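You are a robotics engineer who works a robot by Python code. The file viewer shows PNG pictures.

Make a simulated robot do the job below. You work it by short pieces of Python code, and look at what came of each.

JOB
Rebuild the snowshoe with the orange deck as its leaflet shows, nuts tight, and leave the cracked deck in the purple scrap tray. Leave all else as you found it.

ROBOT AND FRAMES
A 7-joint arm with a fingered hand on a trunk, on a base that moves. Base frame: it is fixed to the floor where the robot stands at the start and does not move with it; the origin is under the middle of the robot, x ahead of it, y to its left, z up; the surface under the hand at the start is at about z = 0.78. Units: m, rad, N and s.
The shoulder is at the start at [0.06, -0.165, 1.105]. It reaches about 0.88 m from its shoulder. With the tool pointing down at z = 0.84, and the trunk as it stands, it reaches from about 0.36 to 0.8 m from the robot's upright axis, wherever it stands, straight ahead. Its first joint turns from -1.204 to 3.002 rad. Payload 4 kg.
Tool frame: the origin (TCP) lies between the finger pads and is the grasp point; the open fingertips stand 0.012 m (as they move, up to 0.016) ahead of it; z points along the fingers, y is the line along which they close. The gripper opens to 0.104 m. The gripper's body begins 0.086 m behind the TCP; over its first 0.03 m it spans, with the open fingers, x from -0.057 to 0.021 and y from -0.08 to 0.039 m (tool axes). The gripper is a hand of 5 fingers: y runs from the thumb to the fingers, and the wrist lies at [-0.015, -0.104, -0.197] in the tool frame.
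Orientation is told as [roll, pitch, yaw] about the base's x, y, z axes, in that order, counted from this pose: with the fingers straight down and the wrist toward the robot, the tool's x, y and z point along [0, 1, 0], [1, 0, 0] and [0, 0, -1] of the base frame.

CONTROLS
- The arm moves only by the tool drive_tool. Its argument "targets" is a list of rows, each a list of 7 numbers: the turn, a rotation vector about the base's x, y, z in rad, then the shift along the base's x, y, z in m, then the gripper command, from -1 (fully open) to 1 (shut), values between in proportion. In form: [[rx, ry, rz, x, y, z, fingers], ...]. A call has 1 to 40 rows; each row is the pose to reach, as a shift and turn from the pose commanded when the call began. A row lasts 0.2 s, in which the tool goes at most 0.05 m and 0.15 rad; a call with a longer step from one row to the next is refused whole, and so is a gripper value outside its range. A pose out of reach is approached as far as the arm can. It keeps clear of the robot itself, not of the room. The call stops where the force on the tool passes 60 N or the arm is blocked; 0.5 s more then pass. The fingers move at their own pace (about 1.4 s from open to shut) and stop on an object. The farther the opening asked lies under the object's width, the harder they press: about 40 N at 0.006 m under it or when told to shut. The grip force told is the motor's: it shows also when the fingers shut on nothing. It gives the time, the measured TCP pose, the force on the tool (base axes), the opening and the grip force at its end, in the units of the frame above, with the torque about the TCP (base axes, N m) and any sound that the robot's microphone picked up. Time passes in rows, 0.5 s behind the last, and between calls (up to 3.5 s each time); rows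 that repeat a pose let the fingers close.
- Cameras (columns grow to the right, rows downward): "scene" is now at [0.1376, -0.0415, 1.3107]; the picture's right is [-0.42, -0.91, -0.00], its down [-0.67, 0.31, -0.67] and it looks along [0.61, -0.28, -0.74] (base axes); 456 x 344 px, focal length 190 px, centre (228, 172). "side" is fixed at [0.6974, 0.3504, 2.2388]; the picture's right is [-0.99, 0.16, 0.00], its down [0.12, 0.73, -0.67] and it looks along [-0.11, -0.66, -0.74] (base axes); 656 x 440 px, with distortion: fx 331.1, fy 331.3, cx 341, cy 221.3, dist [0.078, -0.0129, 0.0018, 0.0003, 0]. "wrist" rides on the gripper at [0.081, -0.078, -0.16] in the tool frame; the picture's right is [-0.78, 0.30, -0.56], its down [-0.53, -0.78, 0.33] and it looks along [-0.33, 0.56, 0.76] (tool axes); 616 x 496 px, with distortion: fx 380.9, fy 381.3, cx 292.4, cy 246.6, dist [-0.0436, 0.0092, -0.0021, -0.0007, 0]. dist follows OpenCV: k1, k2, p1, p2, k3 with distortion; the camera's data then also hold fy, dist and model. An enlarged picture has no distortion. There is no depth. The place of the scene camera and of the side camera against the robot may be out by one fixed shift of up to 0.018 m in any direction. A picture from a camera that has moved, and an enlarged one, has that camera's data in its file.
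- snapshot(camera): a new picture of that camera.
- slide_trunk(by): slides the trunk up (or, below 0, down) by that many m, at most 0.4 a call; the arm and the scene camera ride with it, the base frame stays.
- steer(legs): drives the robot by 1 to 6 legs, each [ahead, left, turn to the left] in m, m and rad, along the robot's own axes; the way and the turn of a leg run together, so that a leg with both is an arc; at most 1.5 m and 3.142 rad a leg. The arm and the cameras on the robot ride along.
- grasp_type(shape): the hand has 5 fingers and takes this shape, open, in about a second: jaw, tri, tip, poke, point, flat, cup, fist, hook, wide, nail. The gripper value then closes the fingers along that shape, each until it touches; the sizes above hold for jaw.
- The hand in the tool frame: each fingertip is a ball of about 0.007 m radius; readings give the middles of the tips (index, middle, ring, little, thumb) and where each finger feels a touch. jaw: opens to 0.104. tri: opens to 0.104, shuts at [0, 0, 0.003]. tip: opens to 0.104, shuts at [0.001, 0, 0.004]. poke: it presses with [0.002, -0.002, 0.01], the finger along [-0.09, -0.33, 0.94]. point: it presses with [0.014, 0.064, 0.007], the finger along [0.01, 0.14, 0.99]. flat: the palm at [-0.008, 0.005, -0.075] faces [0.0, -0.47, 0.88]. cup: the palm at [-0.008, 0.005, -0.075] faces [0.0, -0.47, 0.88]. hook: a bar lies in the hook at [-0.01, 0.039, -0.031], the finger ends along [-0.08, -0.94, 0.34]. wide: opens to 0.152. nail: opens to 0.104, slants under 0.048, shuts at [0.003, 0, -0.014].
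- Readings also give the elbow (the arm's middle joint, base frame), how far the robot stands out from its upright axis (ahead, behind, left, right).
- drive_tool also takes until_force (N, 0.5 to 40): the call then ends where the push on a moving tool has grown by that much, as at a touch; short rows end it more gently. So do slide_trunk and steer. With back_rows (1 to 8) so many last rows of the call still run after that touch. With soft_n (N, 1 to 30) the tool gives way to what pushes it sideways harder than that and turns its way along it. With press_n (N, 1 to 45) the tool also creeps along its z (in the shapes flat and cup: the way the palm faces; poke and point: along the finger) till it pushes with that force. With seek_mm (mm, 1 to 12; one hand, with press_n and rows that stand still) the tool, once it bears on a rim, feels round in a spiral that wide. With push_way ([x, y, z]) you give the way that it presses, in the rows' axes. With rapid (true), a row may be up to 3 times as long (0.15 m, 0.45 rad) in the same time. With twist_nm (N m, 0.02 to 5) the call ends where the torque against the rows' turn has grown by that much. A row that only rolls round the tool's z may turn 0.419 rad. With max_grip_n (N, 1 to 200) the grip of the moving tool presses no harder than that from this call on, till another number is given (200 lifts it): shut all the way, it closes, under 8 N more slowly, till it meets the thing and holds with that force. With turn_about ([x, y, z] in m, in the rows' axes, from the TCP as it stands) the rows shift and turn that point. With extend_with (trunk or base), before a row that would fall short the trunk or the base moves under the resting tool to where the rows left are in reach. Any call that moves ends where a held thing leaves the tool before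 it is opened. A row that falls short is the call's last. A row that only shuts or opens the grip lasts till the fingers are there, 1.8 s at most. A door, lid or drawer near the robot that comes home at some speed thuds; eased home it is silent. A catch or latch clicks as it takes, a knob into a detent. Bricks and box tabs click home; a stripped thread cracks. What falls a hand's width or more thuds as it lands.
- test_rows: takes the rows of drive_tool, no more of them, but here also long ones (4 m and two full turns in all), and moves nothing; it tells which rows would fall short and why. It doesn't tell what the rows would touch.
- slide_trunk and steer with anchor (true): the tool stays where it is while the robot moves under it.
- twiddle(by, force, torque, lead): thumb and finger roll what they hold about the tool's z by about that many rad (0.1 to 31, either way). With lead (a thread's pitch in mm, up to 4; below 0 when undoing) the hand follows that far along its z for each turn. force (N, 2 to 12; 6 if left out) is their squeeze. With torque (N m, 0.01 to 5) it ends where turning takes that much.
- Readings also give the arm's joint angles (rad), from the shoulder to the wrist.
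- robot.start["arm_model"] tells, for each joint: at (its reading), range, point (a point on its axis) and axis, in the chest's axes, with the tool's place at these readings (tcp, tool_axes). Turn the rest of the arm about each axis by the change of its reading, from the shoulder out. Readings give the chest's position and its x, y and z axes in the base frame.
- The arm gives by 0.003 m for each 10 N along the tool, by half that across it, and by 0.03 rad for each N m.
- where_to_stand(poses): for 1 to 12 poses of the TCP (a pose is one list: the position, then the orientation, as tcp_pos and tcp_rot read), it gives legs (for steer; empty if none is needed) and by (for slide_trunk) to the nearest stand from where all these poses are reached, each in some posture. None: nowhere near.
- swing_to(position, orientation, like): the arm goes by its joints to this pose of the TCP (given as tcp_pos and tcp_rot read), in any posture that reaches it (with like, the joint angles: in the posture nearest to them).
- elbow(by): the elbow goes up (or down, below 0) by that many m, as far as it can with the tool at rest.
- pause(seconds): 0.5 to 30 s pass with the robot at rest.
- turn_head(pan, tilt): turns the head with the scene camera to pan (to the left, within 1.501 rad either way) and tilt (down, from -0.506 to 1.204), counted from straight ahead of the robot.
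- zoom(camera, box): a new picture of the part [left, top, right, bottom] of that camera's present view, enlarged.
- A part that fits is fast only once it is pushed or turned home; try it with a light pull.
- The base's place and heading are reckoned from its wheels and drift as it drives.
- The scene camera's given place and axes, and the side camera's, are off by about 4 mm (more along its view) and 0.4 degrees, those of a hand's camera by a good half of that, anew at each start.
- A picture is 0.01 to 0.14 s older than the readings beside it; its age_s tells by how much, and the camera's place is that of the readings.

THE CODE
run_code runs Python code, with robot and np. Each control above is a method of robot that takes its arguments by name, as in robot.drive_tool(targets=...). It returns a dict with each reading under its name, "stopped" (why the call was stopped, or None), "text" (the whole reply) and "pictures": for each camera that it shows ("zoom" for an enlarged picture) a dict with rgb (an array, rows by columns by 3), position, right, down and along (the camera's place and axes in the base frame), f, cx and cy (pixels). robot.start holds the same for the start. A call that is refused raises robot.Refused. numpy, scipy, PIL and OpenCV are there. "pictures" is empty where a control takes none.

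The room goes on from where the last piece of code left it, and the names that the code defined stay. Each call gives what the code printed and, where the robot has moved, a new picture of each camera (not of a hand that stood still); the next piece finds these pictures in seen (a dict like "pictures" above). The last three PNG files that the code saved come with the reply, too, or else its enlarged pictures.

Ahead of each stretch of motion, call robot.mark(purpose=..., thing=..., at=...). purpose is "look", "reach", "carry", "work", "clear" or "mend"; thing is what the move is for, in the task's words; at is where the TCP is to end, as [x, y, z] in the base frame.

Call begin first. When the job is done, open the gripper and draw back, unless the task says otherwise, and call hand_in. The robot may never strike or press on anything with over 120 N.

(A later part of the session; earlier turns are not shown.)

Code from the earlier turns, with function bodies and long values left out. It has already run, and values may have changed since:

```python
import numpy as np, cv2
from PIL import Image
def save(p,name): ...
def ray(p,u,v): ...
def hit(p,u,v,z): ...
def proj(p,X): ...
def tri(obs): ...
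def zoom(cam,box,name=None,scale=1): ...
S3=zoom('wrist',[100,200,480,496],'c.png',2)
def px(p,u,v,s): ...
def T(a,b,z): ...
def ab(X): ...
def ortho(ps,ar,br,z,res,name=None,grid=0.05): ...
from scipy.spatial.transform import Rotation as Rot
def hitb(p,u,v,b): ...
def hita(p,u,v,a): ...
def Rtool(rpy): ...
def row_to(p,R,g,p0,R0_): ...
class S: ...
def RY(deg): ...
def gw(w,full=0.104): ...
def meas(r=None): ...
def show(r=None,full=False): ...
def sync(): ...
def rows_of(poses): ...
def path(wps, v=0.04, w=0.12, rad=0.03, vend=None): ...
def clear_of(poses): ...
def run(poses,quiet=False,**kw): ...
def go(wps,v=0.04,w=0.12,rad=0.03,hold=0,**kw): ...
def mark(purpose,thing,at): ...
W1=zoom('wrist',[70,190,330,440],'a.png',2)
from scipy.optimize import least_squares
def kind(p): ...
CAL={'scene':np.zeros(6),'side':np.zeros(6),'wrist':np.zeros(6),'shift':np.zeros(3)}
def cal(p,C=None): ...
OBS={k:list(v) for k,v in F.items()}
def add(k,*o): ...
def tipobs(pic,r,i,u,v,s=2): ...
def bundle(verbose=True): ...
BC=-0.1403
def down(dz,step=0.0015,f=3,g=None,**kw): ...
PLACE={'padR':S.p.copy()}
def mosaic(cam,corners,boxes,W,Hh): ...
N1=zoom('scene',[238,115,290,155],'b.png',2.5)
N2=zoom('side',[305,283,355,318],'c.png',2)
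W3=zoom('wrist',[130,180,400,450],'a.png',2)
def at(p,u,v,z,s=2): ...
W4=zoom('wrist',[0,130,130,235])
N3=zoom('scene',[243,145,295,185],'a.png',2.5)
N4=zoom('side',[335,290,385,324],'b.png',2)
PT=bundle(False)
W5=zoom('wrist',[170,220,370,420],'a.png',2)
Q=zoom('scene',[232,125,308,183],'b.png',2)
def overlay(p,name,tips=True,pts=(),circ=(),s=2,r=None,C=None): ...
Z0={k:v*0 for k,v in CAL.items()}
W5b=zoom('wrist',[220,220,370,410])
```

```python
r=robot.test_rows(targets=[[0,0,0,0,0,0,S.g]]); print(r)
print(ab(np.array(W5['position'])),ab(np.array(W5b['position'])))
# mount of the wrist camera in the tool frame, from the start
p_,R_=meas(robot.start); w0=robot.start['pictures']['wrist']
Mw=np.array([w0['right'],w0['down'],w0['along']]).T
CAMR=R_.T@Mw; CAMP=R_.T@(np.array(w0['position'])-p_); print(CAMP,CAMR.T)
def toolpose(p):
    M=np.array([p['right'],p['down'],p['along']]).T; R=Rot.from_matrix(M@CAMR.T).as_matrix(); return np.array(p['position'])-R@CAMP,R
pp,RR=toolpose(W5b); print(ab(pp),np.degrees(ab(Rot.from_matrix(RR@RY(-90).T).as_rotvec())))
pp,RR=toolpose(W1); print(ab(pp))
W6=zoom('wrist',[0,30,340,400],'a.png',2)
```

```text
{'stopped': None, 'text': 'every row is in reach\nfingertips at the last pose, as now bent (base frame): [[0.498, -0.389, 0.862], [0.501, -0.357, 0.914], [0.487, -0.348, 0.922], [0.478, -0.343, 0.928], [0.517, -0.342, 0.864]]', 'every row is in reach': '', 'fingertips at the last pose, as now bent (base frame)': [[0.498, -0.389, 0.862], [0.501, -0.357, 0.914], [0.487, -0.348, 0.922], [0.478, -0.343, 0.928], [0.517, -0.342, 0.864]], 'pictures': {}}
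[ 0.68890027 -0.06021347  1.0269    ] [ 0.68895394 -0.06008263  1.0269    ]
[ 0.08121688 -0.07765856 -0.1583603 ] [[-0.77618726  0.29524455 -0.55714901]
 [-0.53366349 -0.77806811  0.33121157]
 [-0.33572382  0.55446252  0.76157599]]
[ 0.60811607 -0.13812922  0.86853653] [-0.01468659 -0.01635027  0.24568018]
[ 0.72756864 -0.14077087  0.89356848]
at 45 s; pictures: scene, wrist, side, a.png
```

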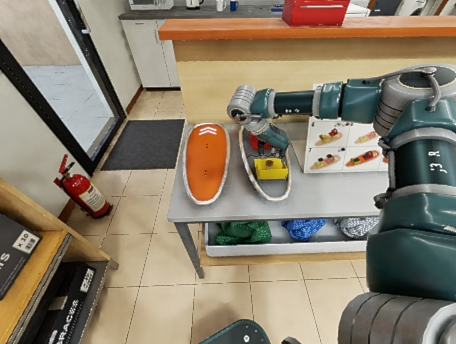

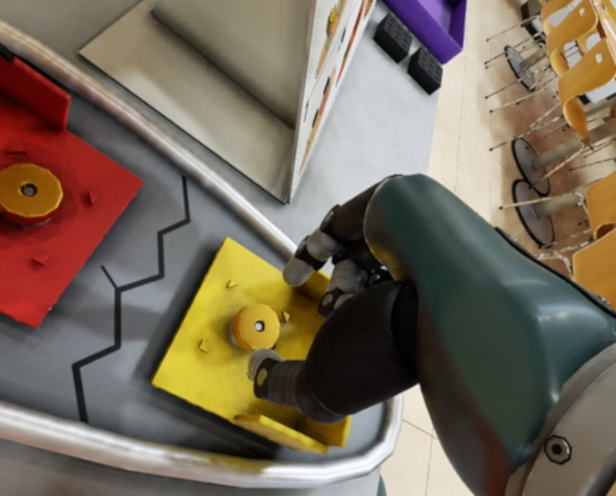

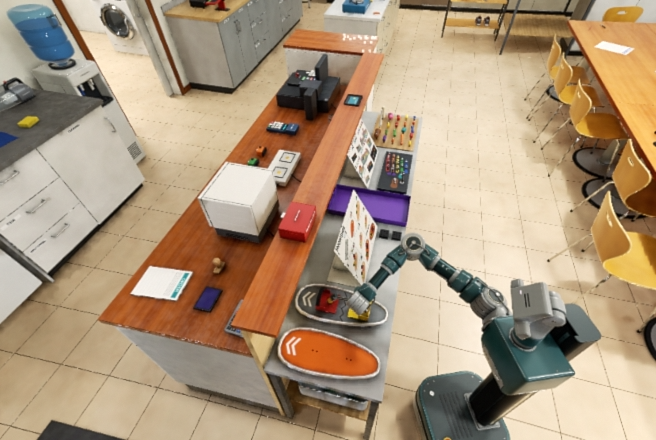

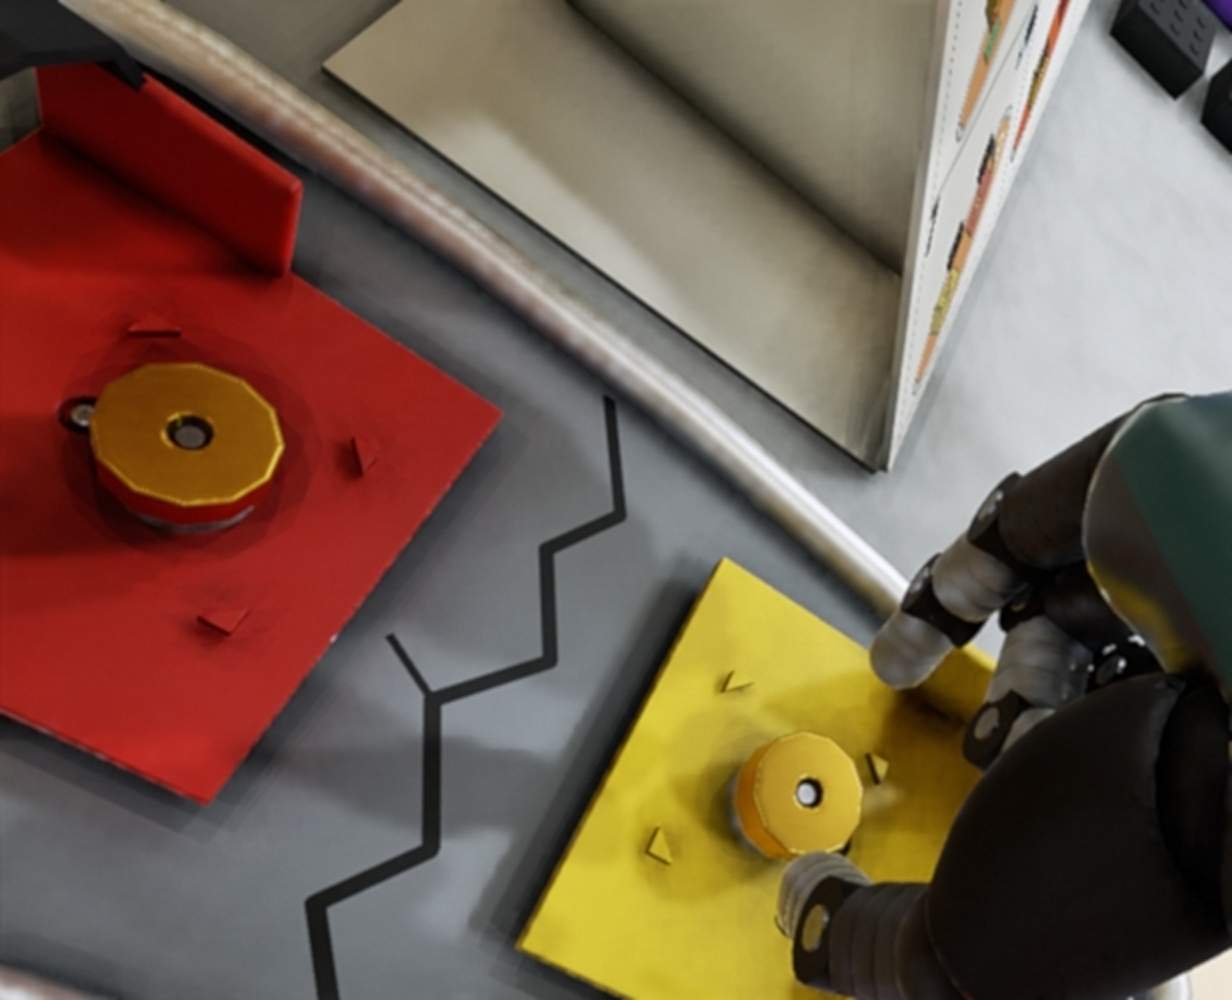

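```python
CAMP=np.array([0.081,-0.078,-0.16])
FIX=[]
FIX.append(px(W5b,612,284,2)+(np.array([0.498,-0.389,0.862]),))
pp,RR=toolpose(W1); FIX.append(px(W1,1062,318,2)+(pp+RR@np.array([-0.0092,0.0358,0.0041]),))
pp,RR=toolpose(S3); FIX.append(px(S3,653,106,2)+(pp+RR@np.array([0.006,0.059,0.003]),)); FIX.append(px(S3,802,188,2)+(pp+RR@np.array([-0.028,0.06,0.0]),))
for p,u,v,X in FIX: print((proj(p,X)[0]-[u,v])/p['f']*0.21*1000,'mm raw;',(proj(cal(p),X)[0]-[u,v])/p['f']*0.21*1000)
for k in OBS: OBS[k]=[o for o in OBS[k] if o[0] is not W3 and o[0] is not W4]
add('nutR',px(W6,189,431,2)); add('nutY',px(W6,810,792,2)); add('red_nr',px(W6,503,412,2)); add('crack_tip',px(W6,390,636,2)); add('crack_1',px(W6,316,905,2)); add('crack_2',px(W6,431,850,2))
add('crack_4',px(W6,547,549,2)); add('crack_5',px(W6,619,515,2)); add('yel_fr',px(W6,725,559,2)); add('leaf',px(W6,324,66,2)); add('yel_fl',px(W6,524,944,2))
PT=bundle()
```

```text
[ 0.45796043 -0.78520693] mm raw; [-2.82700711 -1.73683551]
[1.25669518 0.12994261] mm raw; [-1.88440357 -0.91478083]
[ 2.11064606 -0.63745279] mm raw; [-1.13321264 -1.84119011]
[1.04379027 0.11028531] mm raw; [-1.83697543 -1.16951578]
rms 0.7900784628926878
{'scene': array([-0.001 , -0.0011, -0.0001, -0.001 ,  0.0067,  0.0142]), 'side': array([0.0004, 0.0012, 0.0024, 0.0036, 0.005 , 0.0112]), 'wrist': array([ 0.0008, -0.0012,  0.0037, -0.0098,  0.0066,  0.0105]), 'shift': array([ 0.0057,  0.0063, -0.0047])}
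h1 [0.7568 0.0819 0.8051] 0.4
h2 [0.7386 0.0823 0.8053] 0.4
h3 [0.6094 0.0843 0.8046] 0.3
h4 [0.5914 0.0846 0.8045] 0.4
chevL [0.8212 0.1169 0.8051] 0.6
chevR [0.8201 0.0443 0.8046] 0.3
redpad_c [ 0.736  -0.1423  0.8445] 2.2
redpad_nl [ 0.7102 -0.1175  0.8416] 2.3
redpad_fl [ 0.7608 -0.1175  0.8438] 0.6
red_nl [ 0.7005 -0.0941  0.8215] 2.2
crack_tip [ 0.6921 -0.137   0.8119] 0.8
crack_1 [ 0.6768 -0.0873  0.812 ] 2.2
redpad_nr [ 0.7091 -0.1682  0.842 ] 1.4
redpad_fr [ 0.7604 -0.1687  0.8433] 0.5
red_nr [ 0.6991 -0.1899  0.8215] 1.3
yelpad_c [ 0.6057 -0.1402  0.8448] 0.3
yelpad_fl [ 0.6311 -0.1151  0.8443] 0.4
yelpad_fr [ 0.6305 -0.1663  0.8433] 0.8
yelpad_nr [ 0.5798 -0.1661  0.8417] 0.7
yelpad_nl [ 0.5801 -0.1147  0.8434] 2.3
yel_fl [ 0.6421 -0.0936  0.822 ] 0.7
yel_fr [ 0.6406 -0.1887  0.8218] 1.2
leaf [ 0.7872 -0.2744  0.7831] 0.5
crack_2 [ 0.6643 -0.1037  0.8123] 1.3
crack_4 [ 0.6754 -0.1714  0.8115] 1.6
crack_5 [ 0.6653 -0.1892  0.8117] 1.2
gchevR [ 0.8166 -0.1798  0.8124] 0.5
gchevL [ 0.8178 -0.1081  0.8123] 0.8
nutR [ 0.7358 -0.1423  0.839 ] 1.0
nutY [ 0.6058 -0.1405  0.839 ] 0.8
at 45 s; pictures: none, as the robot has not moved
```

```python
def pkey(p): return tuple(np.round(p['position'],3))
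def bundle(verbose=True):
    keys=list(OBS);X0=np.array([tri([(cal(p),u,v) for p,u,v in OBS[k]])[0] for k in keys])
    pk=sorted({pkey(p) for k in keys for p,u,v in OBS[k] if kind(p)=='wrist'});n0=21+6*len(pk)
    def un(x): return {'scene':x[:6],'side':x[6:12],'wrist':x[12:18],'shift':x[18:21]}
    def res(x):
        C=un(x);X=x[n0:].reshape(-1,3);o=[];cache={}
        def cc(p):
            if id(p) not in cache:
                q=cal(p,C)
                if kind(p)=='wrist':
                    i=pk.index(pkey(p));e=x[21+6*i:27+6*i];Re=Rot.from_rotvec(e[3:]).as_matrix();c0=toolpose(p)[0]
                    q.update(position=c0+Re@(q['position']-c0)+e[:3],right=Re@q['right'],down=Re@q['down'],along=Re@q['along'])
                cache[id(p)]=q
            return cache[id(p)]
        for k,Xk in zip(keys,X):
            for p,u,v in OBS[k]:
                d=np.linalg.norm(Xk-np.array(p['position']));o+=list((proj(cc(p),Xk)[0]-[u,v])/p['f']*d/0.0004)
        for p,u,v,Xk in FIX:
            d=np.linalg.norm(Xk-np.array(p['position']));o+=list((proj(cal(p,C),Xk)[0]-[u,v])/p['f']*d/0.0007)
        o+=list(x[:6]/([.004,.004,.006]+[.007]*3))+list(x[6:12]/([.004,.004,.006]+[.007]*3))+list(x[12:18]/([.0015,.0015,.0025]+[.003]*3))+list(x[18:21]/.01)
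        o+=list(x[21:n0]/np.tile([.001]*3+[.002]*3,len(pk)))
        o+=[(X[keys.index('leaf')][2]-0.7845)/0.0015]
        return np.array(o)
    s=least_squares(res,np.r_[np.zeros(n0),X0.ravel()],loss='soft_l1',x_scale=0.001)
    CAL.update(un(s.x.copy()));PT=dict(zip(keys,s.x[n0:].reshape(-1,3)))
    print('rms',np.sqrt(np.mean(s.fun**2)));print({k:np.round(v,4) for k,v in CAL.items()});print(np.round(s.x[21:n0].reshape(-1,6),4))
    if verbose:
        for k in keys: print(k,np.round(ab(PT[k]),4))
    return PT
PT=bundle()
print(at(W5b,431,551,ab(PT['nutY'])[2]),ab(toolpose(W5b)[0]))
```

```text
rms 0.8062866543270268
{'scene': array([ 0.0014, -0.0016,  0.0014, -0.0004, -0.0013,  0.0042]), 'side': array([ 0.001 ,  0.0029, -0.0025,  0.0035, -0.0017,  0.0009]), 'wrist': array([ 0.001 , -0.0006, -0.    , -0.0015,  0.0008,  0.0006]), 'shift': array([ 0.002 ,  0.0055, -0.0012])}
[[-0.     -0.0001  0.0005 -0.      0.0002 -0.0011]
 [-0.0006 -0.0006 -0.     -0.0001 -0.0001 -0.0002]
 [ 0.0006  0.0008 -0.0006  0.0005  0.0001  0.0007]]
h1 [0.7563 0.085  0.8066]
h2 [0.738  0.0851 0.8067]
h3 [0.6084 0.0853 0.8059]
h4 [0.5903 0.0855 0.8059]
chevL [0.8204 0.1208 0.8066]
chevR [0.8202 0.0481 0.8062]
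redpad_c [ 0.7381 -0.1401  0.8462]
redpad_nl [ 0.7121 -0.1158  0.8431]
redpad_fl [ 0.7627 -0.1148  0.8456]
red_nl [ 0.702  -0.0922  0.8232]
crack_tip [ 0.694  -0.1354  0.8136]
crack_1 [ 0.678  -0.0858  0.8136]
redpad_nr [ 0.7116 -0.1664  0.8437]
redpad_fr [ 0.763  -0.1661  0.845 ]
red_nr [ 0.7018 -0.1884  0.8231]
yelpad_c [ 0.6076 -0.1398  0.8463]
yelpad_fl [ 0.6327 -0.1142  0.8458]
yelpad_fr [ 0.6328 -0.1656  0.845 ]
yelpad_nr [ 0.5818 -0.166   0.8434]
yelpad_nl [ 0.5817 -0.1145  0.8449]
yel_fl [ 0.6433 -0.0926  0.8237]
yel_fr [ 0.643  -0.1879  0.8237]
leaf [ 0.7913 -0.272   0.7849]
crack_2 [ 0.6658 -0.1024  0.8139]
crack_4 [ 0.6777 -0.1702  0.8132]
crack_5 [ 0.668  -0.1882  0.8132]
gchevR [ 0.8195 -0.1766  0.814 ]
gchevL [ 0.8196 -0.1044  0.8142]
nutR [ 0.7379 -0.1402  0.8408]
nutY [ 0.6074 -0.14    0.841 ]
[ 0.60789917 -0.13913328  0.8409591 ] [ 0.60833489 -0.13847015  0.86689698]
at 45 s; pictures: none, as the robot has not moved
```

```python
go([(T(0.6066,-0.1408,0.8405),None,None)],v=0.012,until_force=5)
assert not S.r['stopped']
Wa=zoom('wrist',[220,260,340,380],'a.png',1.5)
mark('work','nut on the yellow binding',S.p+[0,0,0.002])
S.r=robot.twiddle(by=-6.28,force=8,lead=-1.5); show(full=True)
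Wb=zoom('wrist',[220,260,340,380],'b.png',1.5)
Q=zoom('scene',[243,145,295,185],'c.png',2)
```

```text
t 46.3 stop None | abz [ 0.6085 -0.1421  0.841 ] rot(a,b,z) [0.11 0.   0.17] cmd [ 0.6066 -0.1408  0.8405] | F [0.5 0.  0.5] M [-0.    0.01  0.04] w 0.0412 grip 0.0
    joints allow a turn about the tool's z of: [3.84, -2.094]
t 81.4 stop None | abz [ 0.6082 -0.1424  0.8415] rot(a,b,z) [0.34 0.4  0.11] cmd [ 0.6066 -0.1408  0.8405] | F [ 0.   0.7 -0.9] M [ 0.02 -0.01  0.02] w 0.0335 grip 0.1
time_s: 81.4
tcp_pos: [0.5061, -0.3661, 0.8415]
tcp_rot: [-0.007, 0.006, -1.965]
ft_force: [0.3, 0.6, -0.9]
mean force: [0.31, 0.06, -0.32]
moment: [0.01, -0.02, 0.02]
width: 0.0335
grip_force: 0.1
shape: tip
fingertips: [[-0.0006, 0.0236, 0.004], [-0.0094, -0.0039, -0.0472], [-0.0259, -0.0078, -0.056], [-0.0372, -0.0082, -0.0622], [0.0007, -0.024, 0.0033]]
joint angles: [1.691, 0.955, -1.922, 1.618, -1.833, 1.874, -0.541]
elbow: [0.2697, -0.43, 1.1205]
trunk travel left (down, up): [-0.594, 0.316]
robot x, y, heading: [0.0018, -0.0006, -0.002]
stands out: [0.593, 0.24, 0.24, 0.51]
chest position: [0.0031, -0.0034, 1.1029]
chest axes: [[1.0, 0.0, -0.0026], [0.0, 1.0, 0.0033], [0.0026, -0.0033, 1.0]]
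head pan, tilt: [-0.429, 0.831]
fingers rolled: -6.283
strokes: 4
at 81 s; pictures: scene, wrist, side, a.png, b.png, c.png
```

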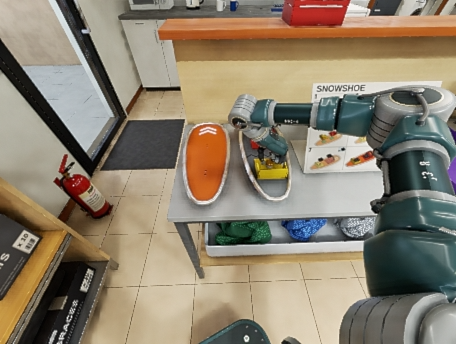

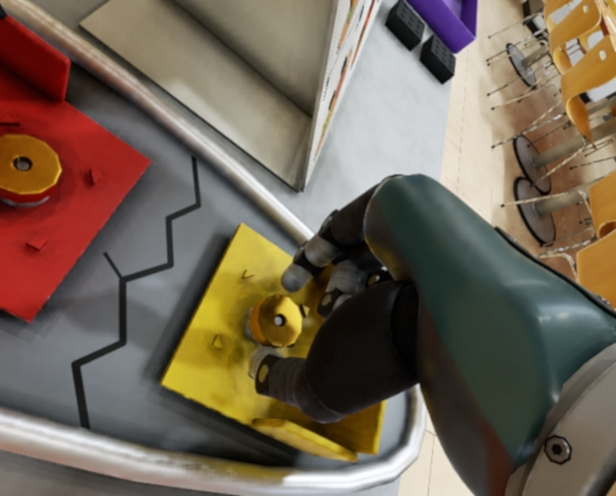

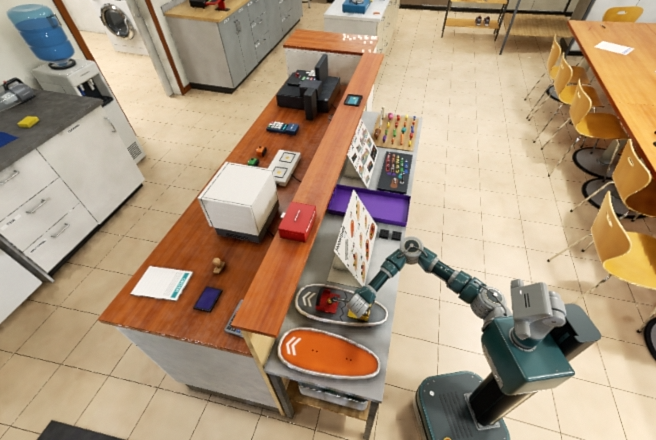

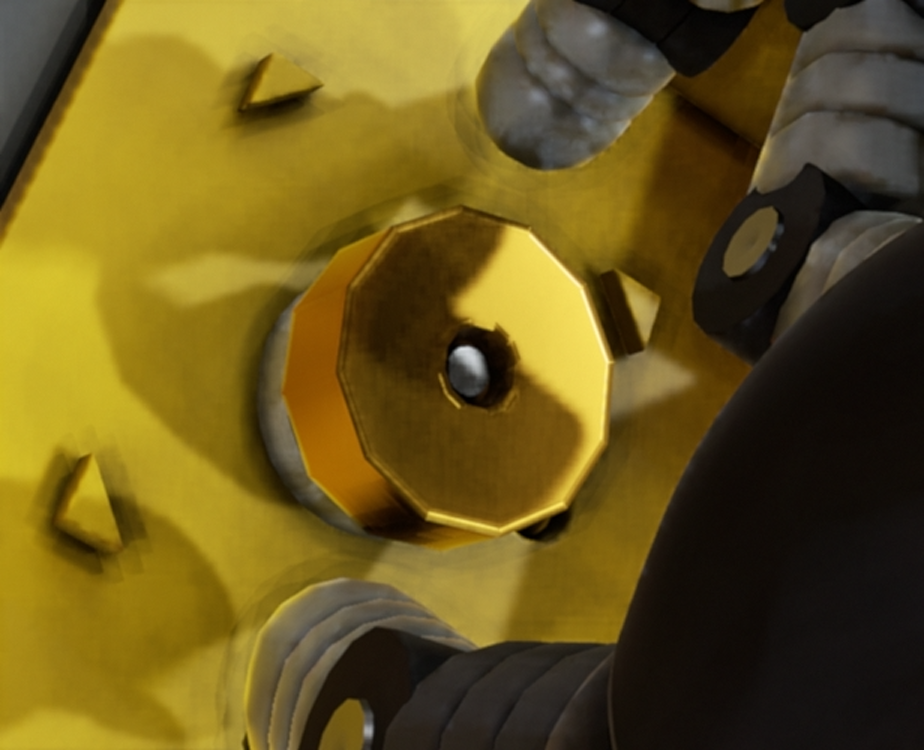

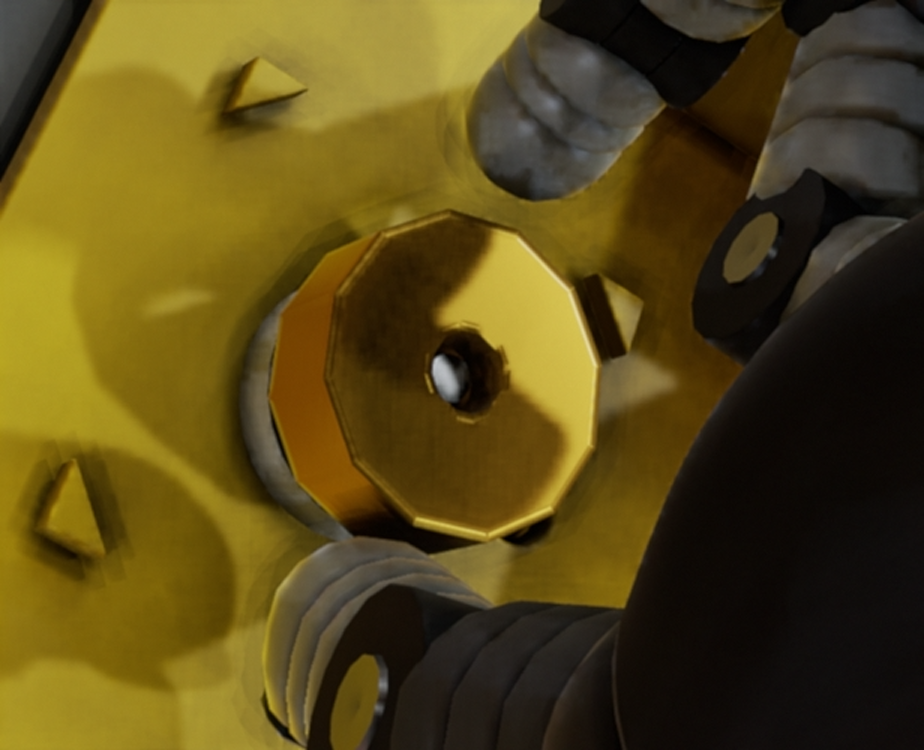

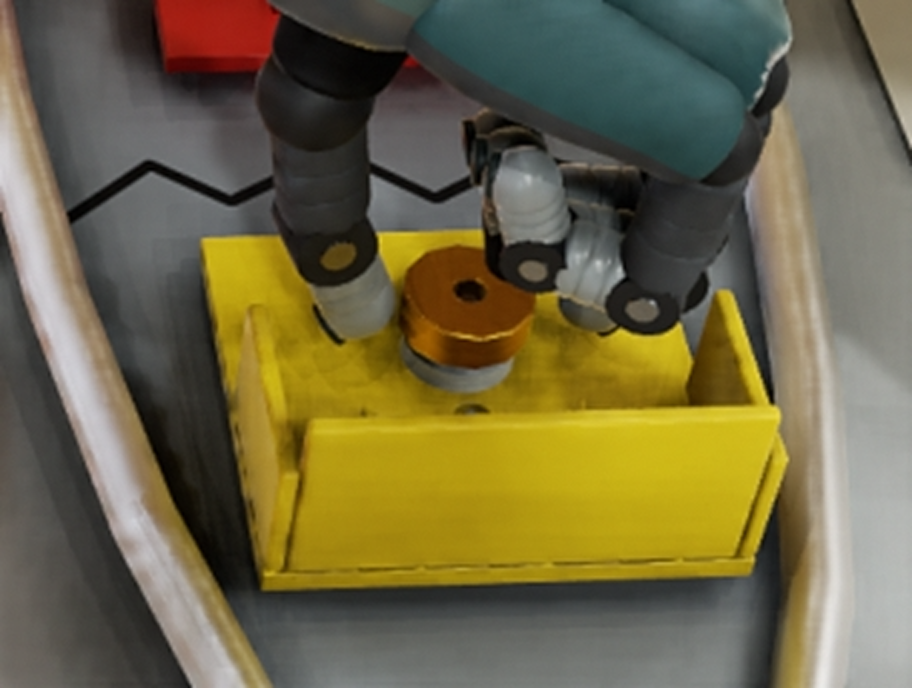

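```python
import time
t0=time.time()
S.r=robot.twiddle(by=-31,force=8,lead=-1.0); show(full=True); print(time.time()-t0)
Wc=zoom('wrist',[220,260,340,380],'b.png',1.5)
Q2=zoom('scene',[243,145,295,185],'c.png',2)
```

```text
t 158.0 stop the grip shut on nothing | abz [ 0.6089 -0.1417  0.8544] rot(a,b,z) [-0.47  0.66 28.87] cmd [ 0.6066 -0.1408  0.8405] | F [ 1.1 -1.8 -0.3] M [ 0.01 -0.01 -0.02] w 0.0053 grip 7.9
time_s: 158.0
tcp_pos: [0.507, -0.3657, 0.8544]
tcp_rot: [-0.013, -0.005, -1.463]
ft_force: [0.3, -2.1, -0.3]
mean force: [0.13, -1.4, 0.49]
moment: [0.01, -0.01, -0.02]
width: 0.0053
grip_force: 7.9
shape: tip
fingertips: [[0.0014, 0.0097, 0.0044], [-0.0076, -0.0031, -0.0593], [-0.025, -0.0051, -0.0643], [-0.0369, -0.0055, -0.0703], [0.0003, -0.0118, 0.0033]]
touch: [[-0.0016, 0.0124, 0.0116], -, -, -, [0.0024, -0.0153, 0.0118]]
joint angles: [1.679, 1.082, -1.857, 1.833, -2.087, 1.777, -0.942]
elbow: [0.2369, -0.4563, 1.1173]
trunk travel left (down, up): [-0.598, 0.312]
robot x, y, heading: [0.0018, -0.0006, -0.002]
stands out: [0.539, 0.24, 0.24, 0.533]
chest position: [0.0029, -0.0039, 1.1029]
chest axes: [[1.0, 0.0, -0.0023], [0.0, 1.0, 0.0037], [0.0023, -0.0037, 1.0]]
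head pan, tilt: [-0.429, 0.831]
fingers rolled: -16.65
strokes: 7
stopped: the grip shut on nothing
71.96654725074768
at 158 s; pictures: scene, wrist, side, b.png, c.png
```

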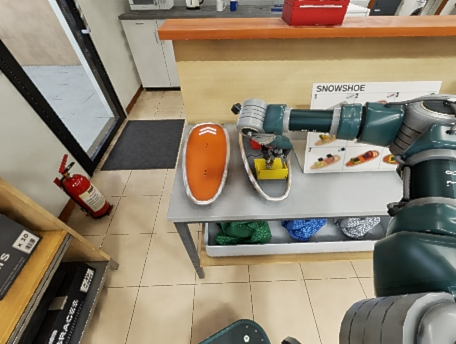

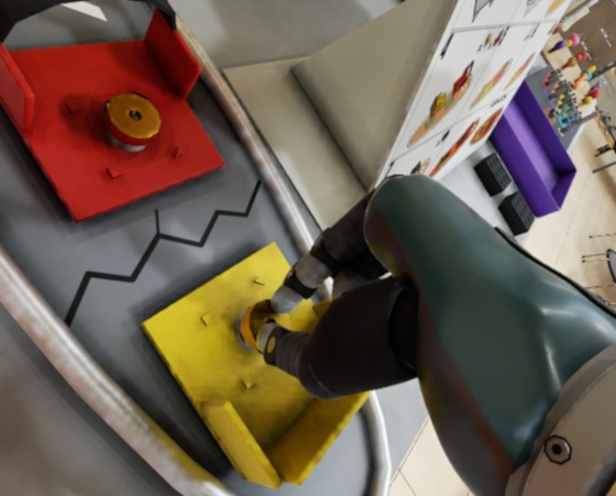

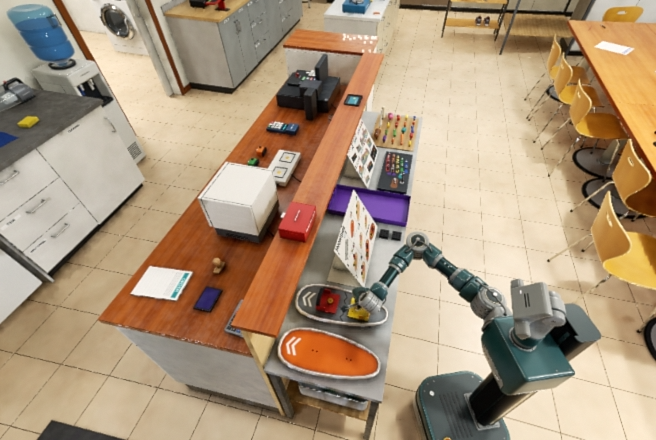

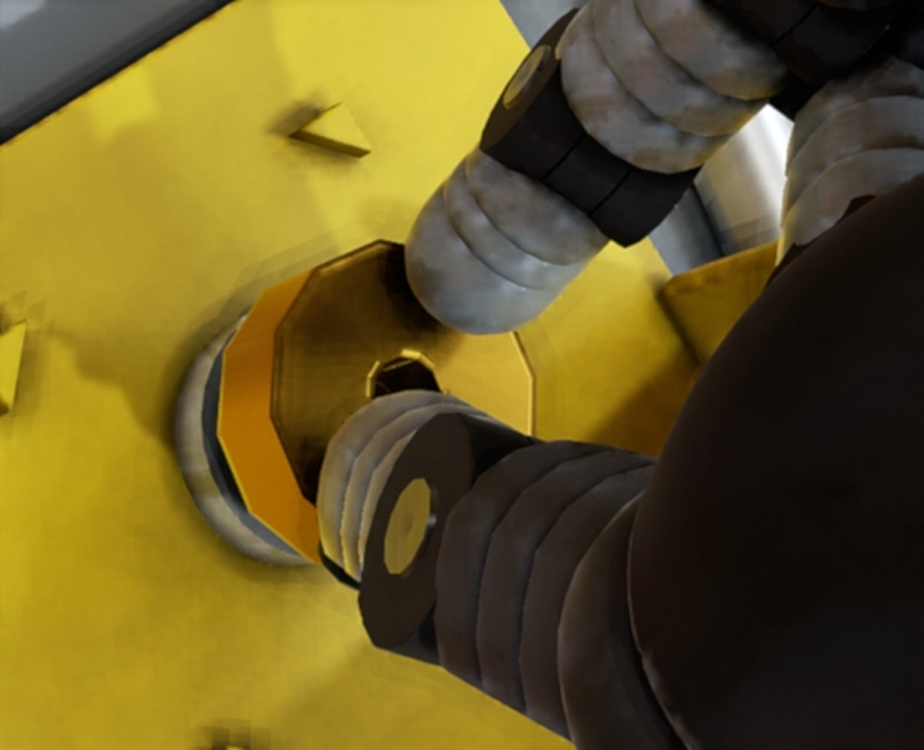

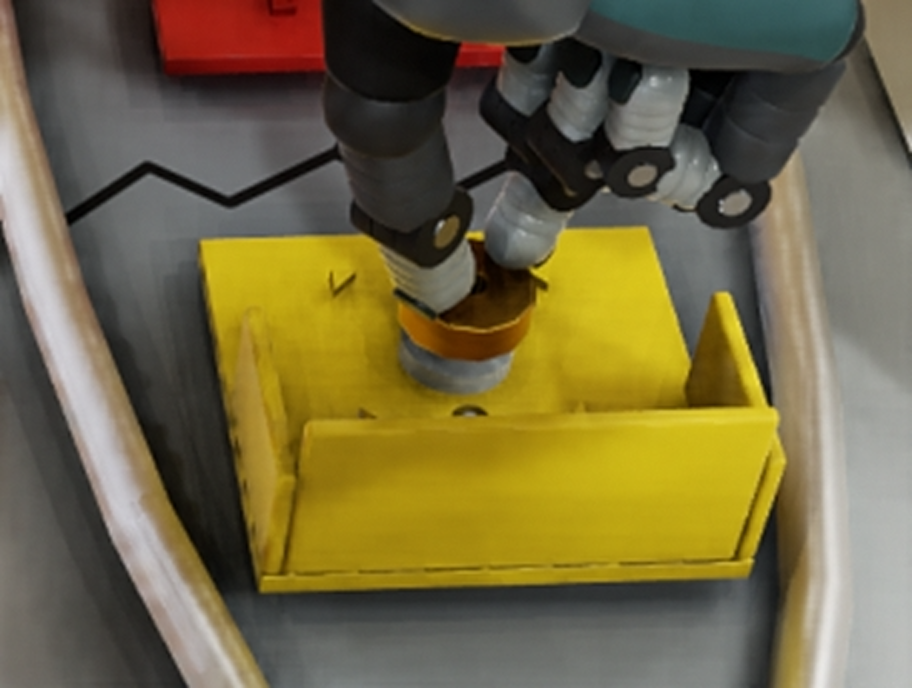

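```python
sync(); S.g=gw(0.008)
pp,RR=toolpose(zoom('wrist',[220,260,340,380])); print(ab(pp)); S.p=(S.p+pp)/2
mark('mend','nut on the yellow binding',T(0.6077,-0.1402,0.840))
go([(T(0.6080,-0.1405,0.858),RY(-80),gw(0.04),0.002)],hold=3,quiet=True)
go([(T(0.6077,-0.1402,0.840),RY(-90),gw(0.04))],v=0.006,until_force=5)
Wa=zoom('wrist',[220,260,340,380],'a.png',1.5)
Q=zoom('scene',[243,145,295,185],'c.png',2)
```

```text
[ 0.60717985 -0.14110266  0.85556709]
t 161.1 stop None | abz [ 0.6085 -0.141   0.8397] rot(a,b,z) [ 0.23  0.29 -0.11] cmd [ 0.6077 -0.1402  0.84  ] | F [-1.1  0.4  0. ] M [-0.02  0.    0.03] w 0.0395 grip 0.0
    joints allow a turn about the tool's z of: [3.84, -2.094]
at 161 s; pictures: scene, wrist, side, a.png, c.png
```

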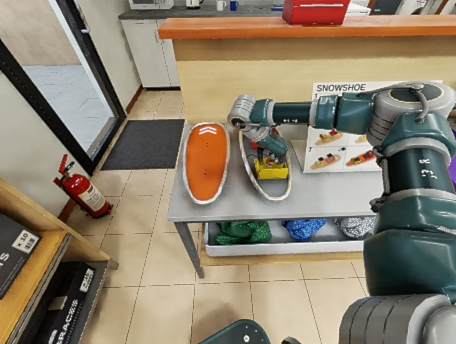

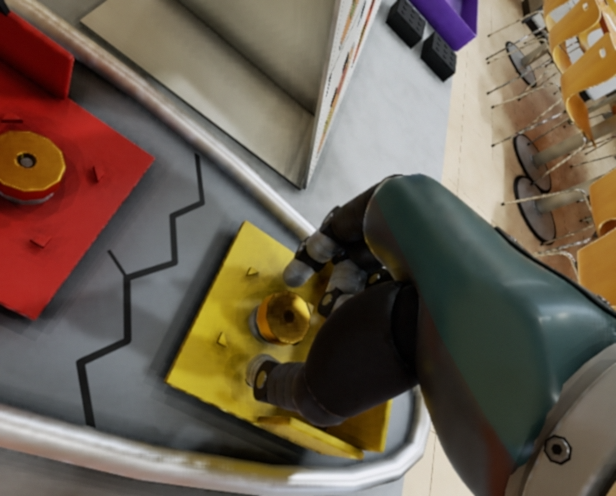

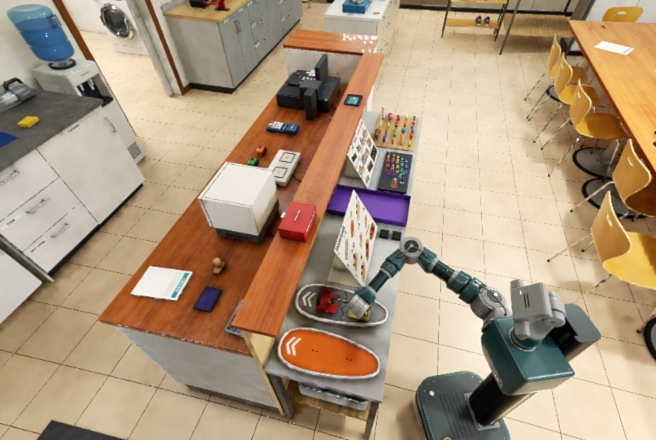

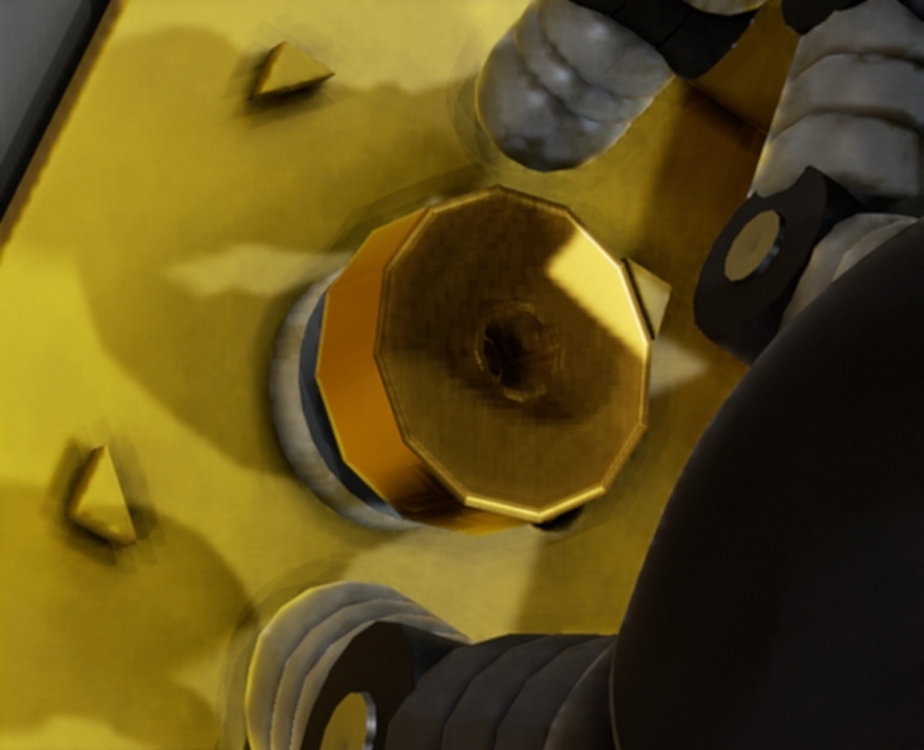

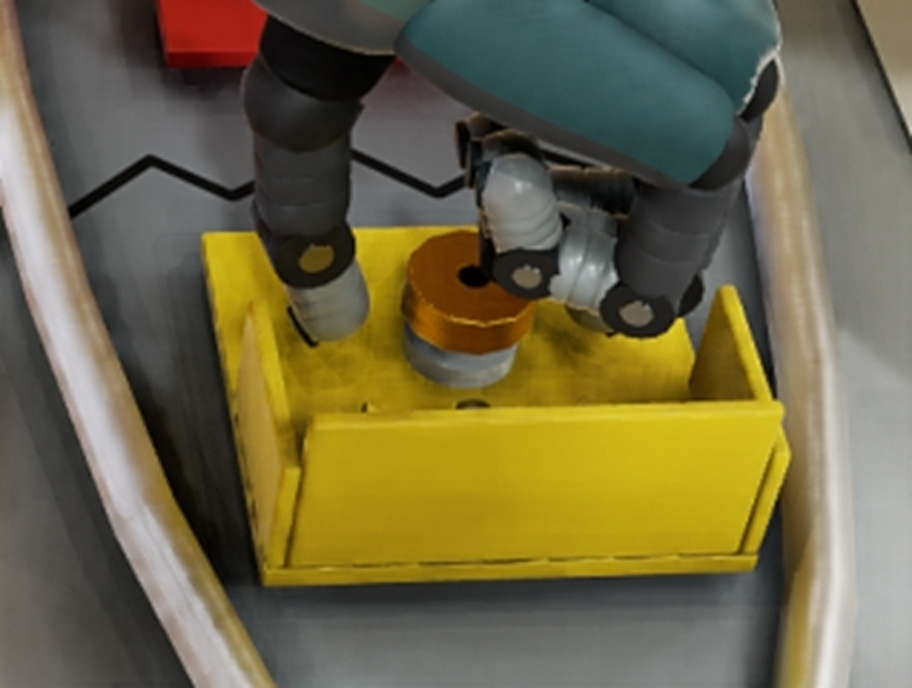

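```python
mark('work','nut on the yellow binding',S.p+[0,0,0.006])
S.r=robot.twiddle(by=-25,force=10,lead=-1.0); show(full=True)
Wc=zoom('wrist',[220,260,340,380],'b.png',1.5)
Q2=zoom('scene',[243,145,295,185],'c.png',2)
```

```text
t 180.9 stop it has come off its thread and is still held | abz [ 0.6088 -0.1413  0.8456] rot(a,b,z) [ 0.11 -0.18 99.81] cmd [ 0.6077 -0.1402  0.84  ] | F [ 0.3 -0.1 -0.7] M [-0.02  0.    0.01] w 0.0195 grip 10.3
time_s: 180.9
tcp_pos: [0.5071, -0.3653, 0.8456]
tcp_rot: [0.003, -0.001, -0.225]
ft_force: [0.2, -0.2, -0.7]
moment: [-0.02, 0.01, 0.01]
width: 0.0195
grip_force: 10.3
shape: tip
fingertips: [[-0.0002, 0.0169, 0.0043], [-0.0086, -0.002, -0.0577], [-0.0243, -0.0051, -0.0659], [-0.0372, -0.0045, -0.0712], [0.0006, -0.018, 0.0028]]
touch: [[0.0006, 0.0121, 0.0044], -, -, -, [-0.0004, -0.0132, 0.0034]]
joint angles: [1.714, 1.447, -1.906, 1.995, -2.178, 0.965, -2.149]
elbow: [0.1197, -0.503, 1.102]
trunk travel left (down, up): [-0.597, 0.313]
robot x, y, heading: [0.0018, -0.0006, -0.002]
stands out: [0.551, 0.24, 0.24, 0.572]
chest position: [0.0019, -0.0032, 1.102]
chest axes: [[1.0, 0.0, -0.0017], [0.0, 1.0, 0.0039], [0.0017, -0.0039, 1.0]]
head pan, tilt: [-0.429, 0.831]
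fingers rolled: -4.887
strokes: 3
stopped: it has come off its thread and is still held
at 181 s; pictures: scene, wrist, side, b.png, c.png
```

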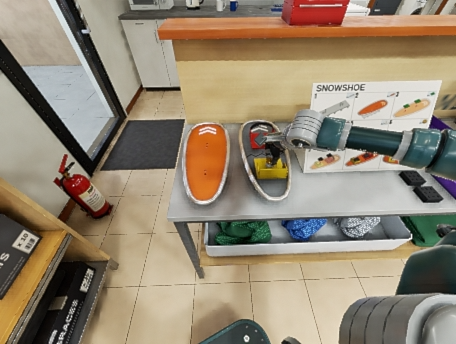

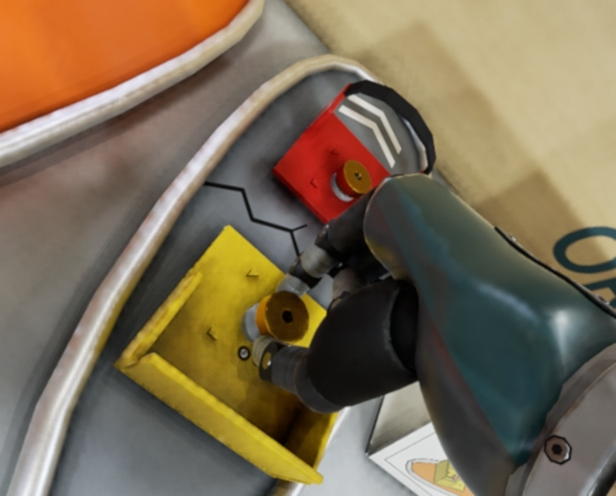

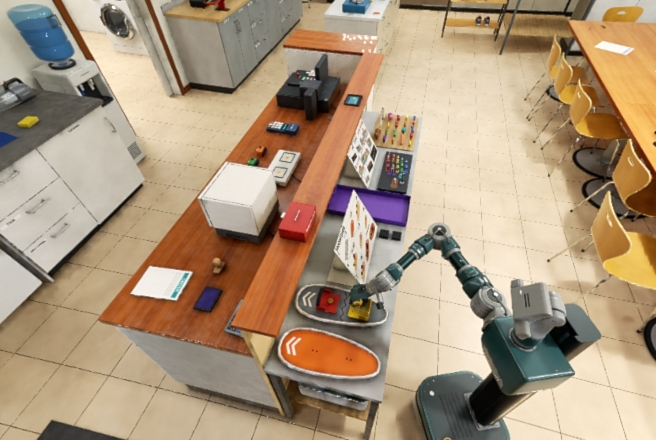

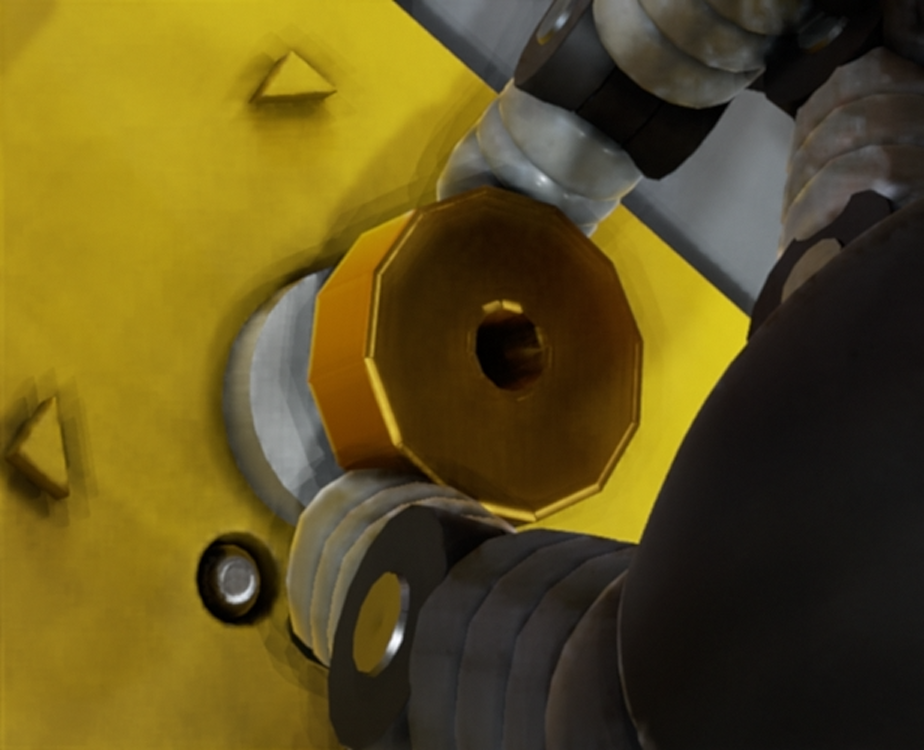

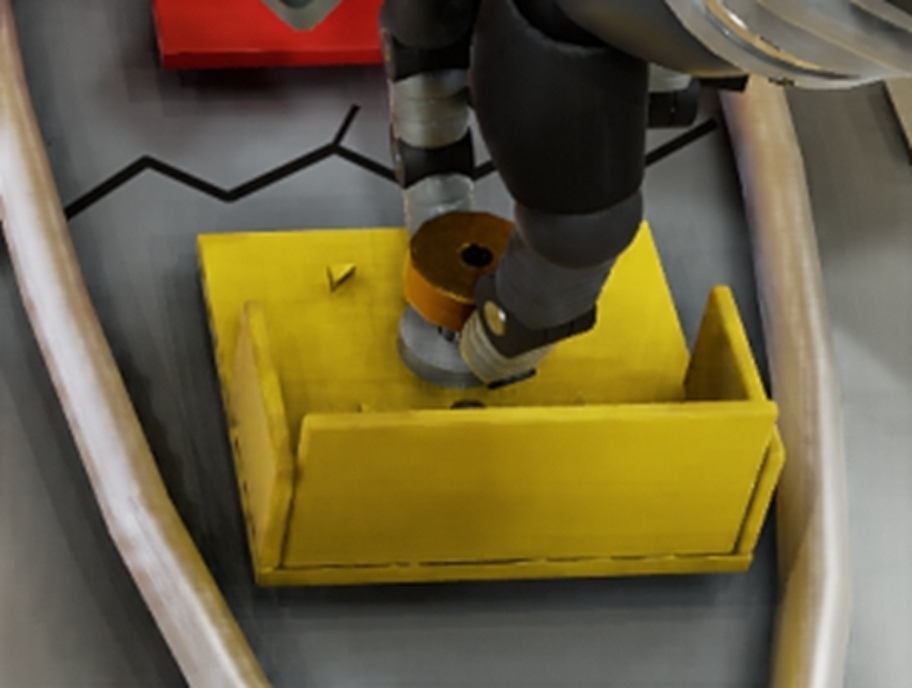

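```python
def resync():
    sync(); pp,RR=toolpose(zoom('wrist',[220,260,340,380])); S.p=(S.p+pp)/2
resync(); S.g=1.0
mark('carry','nut of the yellow binding',T(0.467,-0.395,0.793))
go([(S.p+[0,0,0.045],None,None,0.015),(T(0.52,-0.25,0.89),RY(-40),None),(T(0.467,-0.395,0.84),RY(-90),None),(T(0.467,-0.395,0.800),None,None,0.02)],rad=0.04,max_grip_n=10)
down(0.012,f=2.5)
Wc=zoom('wrist',[200,240,360,400],'a.png',1.5)
Q2=zoom('scene',[310,165,386,222],'b.png',2)
Q3=zoom('scene',[243,145,295,185],'c.png',2)
```

```text
t 185.6 stop None | abz [ 0.4661 -0.3936  0.7987] rot(a,b,z) [-0.17  0.11  0.29] cmd [ 0.467 -0.395  0.8  ] | F [-0.8 -0.1  0.7] M [-0.02  0.03  0.01] w 0.0195 grip 9.8
    touch: [[0.0007, 0.0125, 0.0044], -, -, -, [-0.0004, -0.013, 0.0027]]
    joints allow a turn about the tool's z of: [4.363, -1.571]
t 187.6 stop stopped in row 8: the force on the tool changed by as much as was asked; the commanded pose now lies on the row's line, as far along as the tool got | abz [ 0.466  -0.3941  0.7924] rot(a,b,z) [-0.29  0.11  0.29] cmd [ 0.466  -0.3941  0.7924] | F [-0.2 -0.1 -0.7] M [ 0.01  0.   -0.01] w 0.0197 grip 10.0
    touch: [[0.001, 0.0118, 0.0043], -, -, -, [0.0001, -0.0136, 0.0027]]
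    joints allow a turn about the tool's z of: [4.363, -1.571]
    stopped in row 8: the force on the tool changed by as much as was asked; the commanded pose now lies on the row's line, as far along as the tool got
at 188 s; pictures: scene, wrist, side, a.png, b.png, c.png
```

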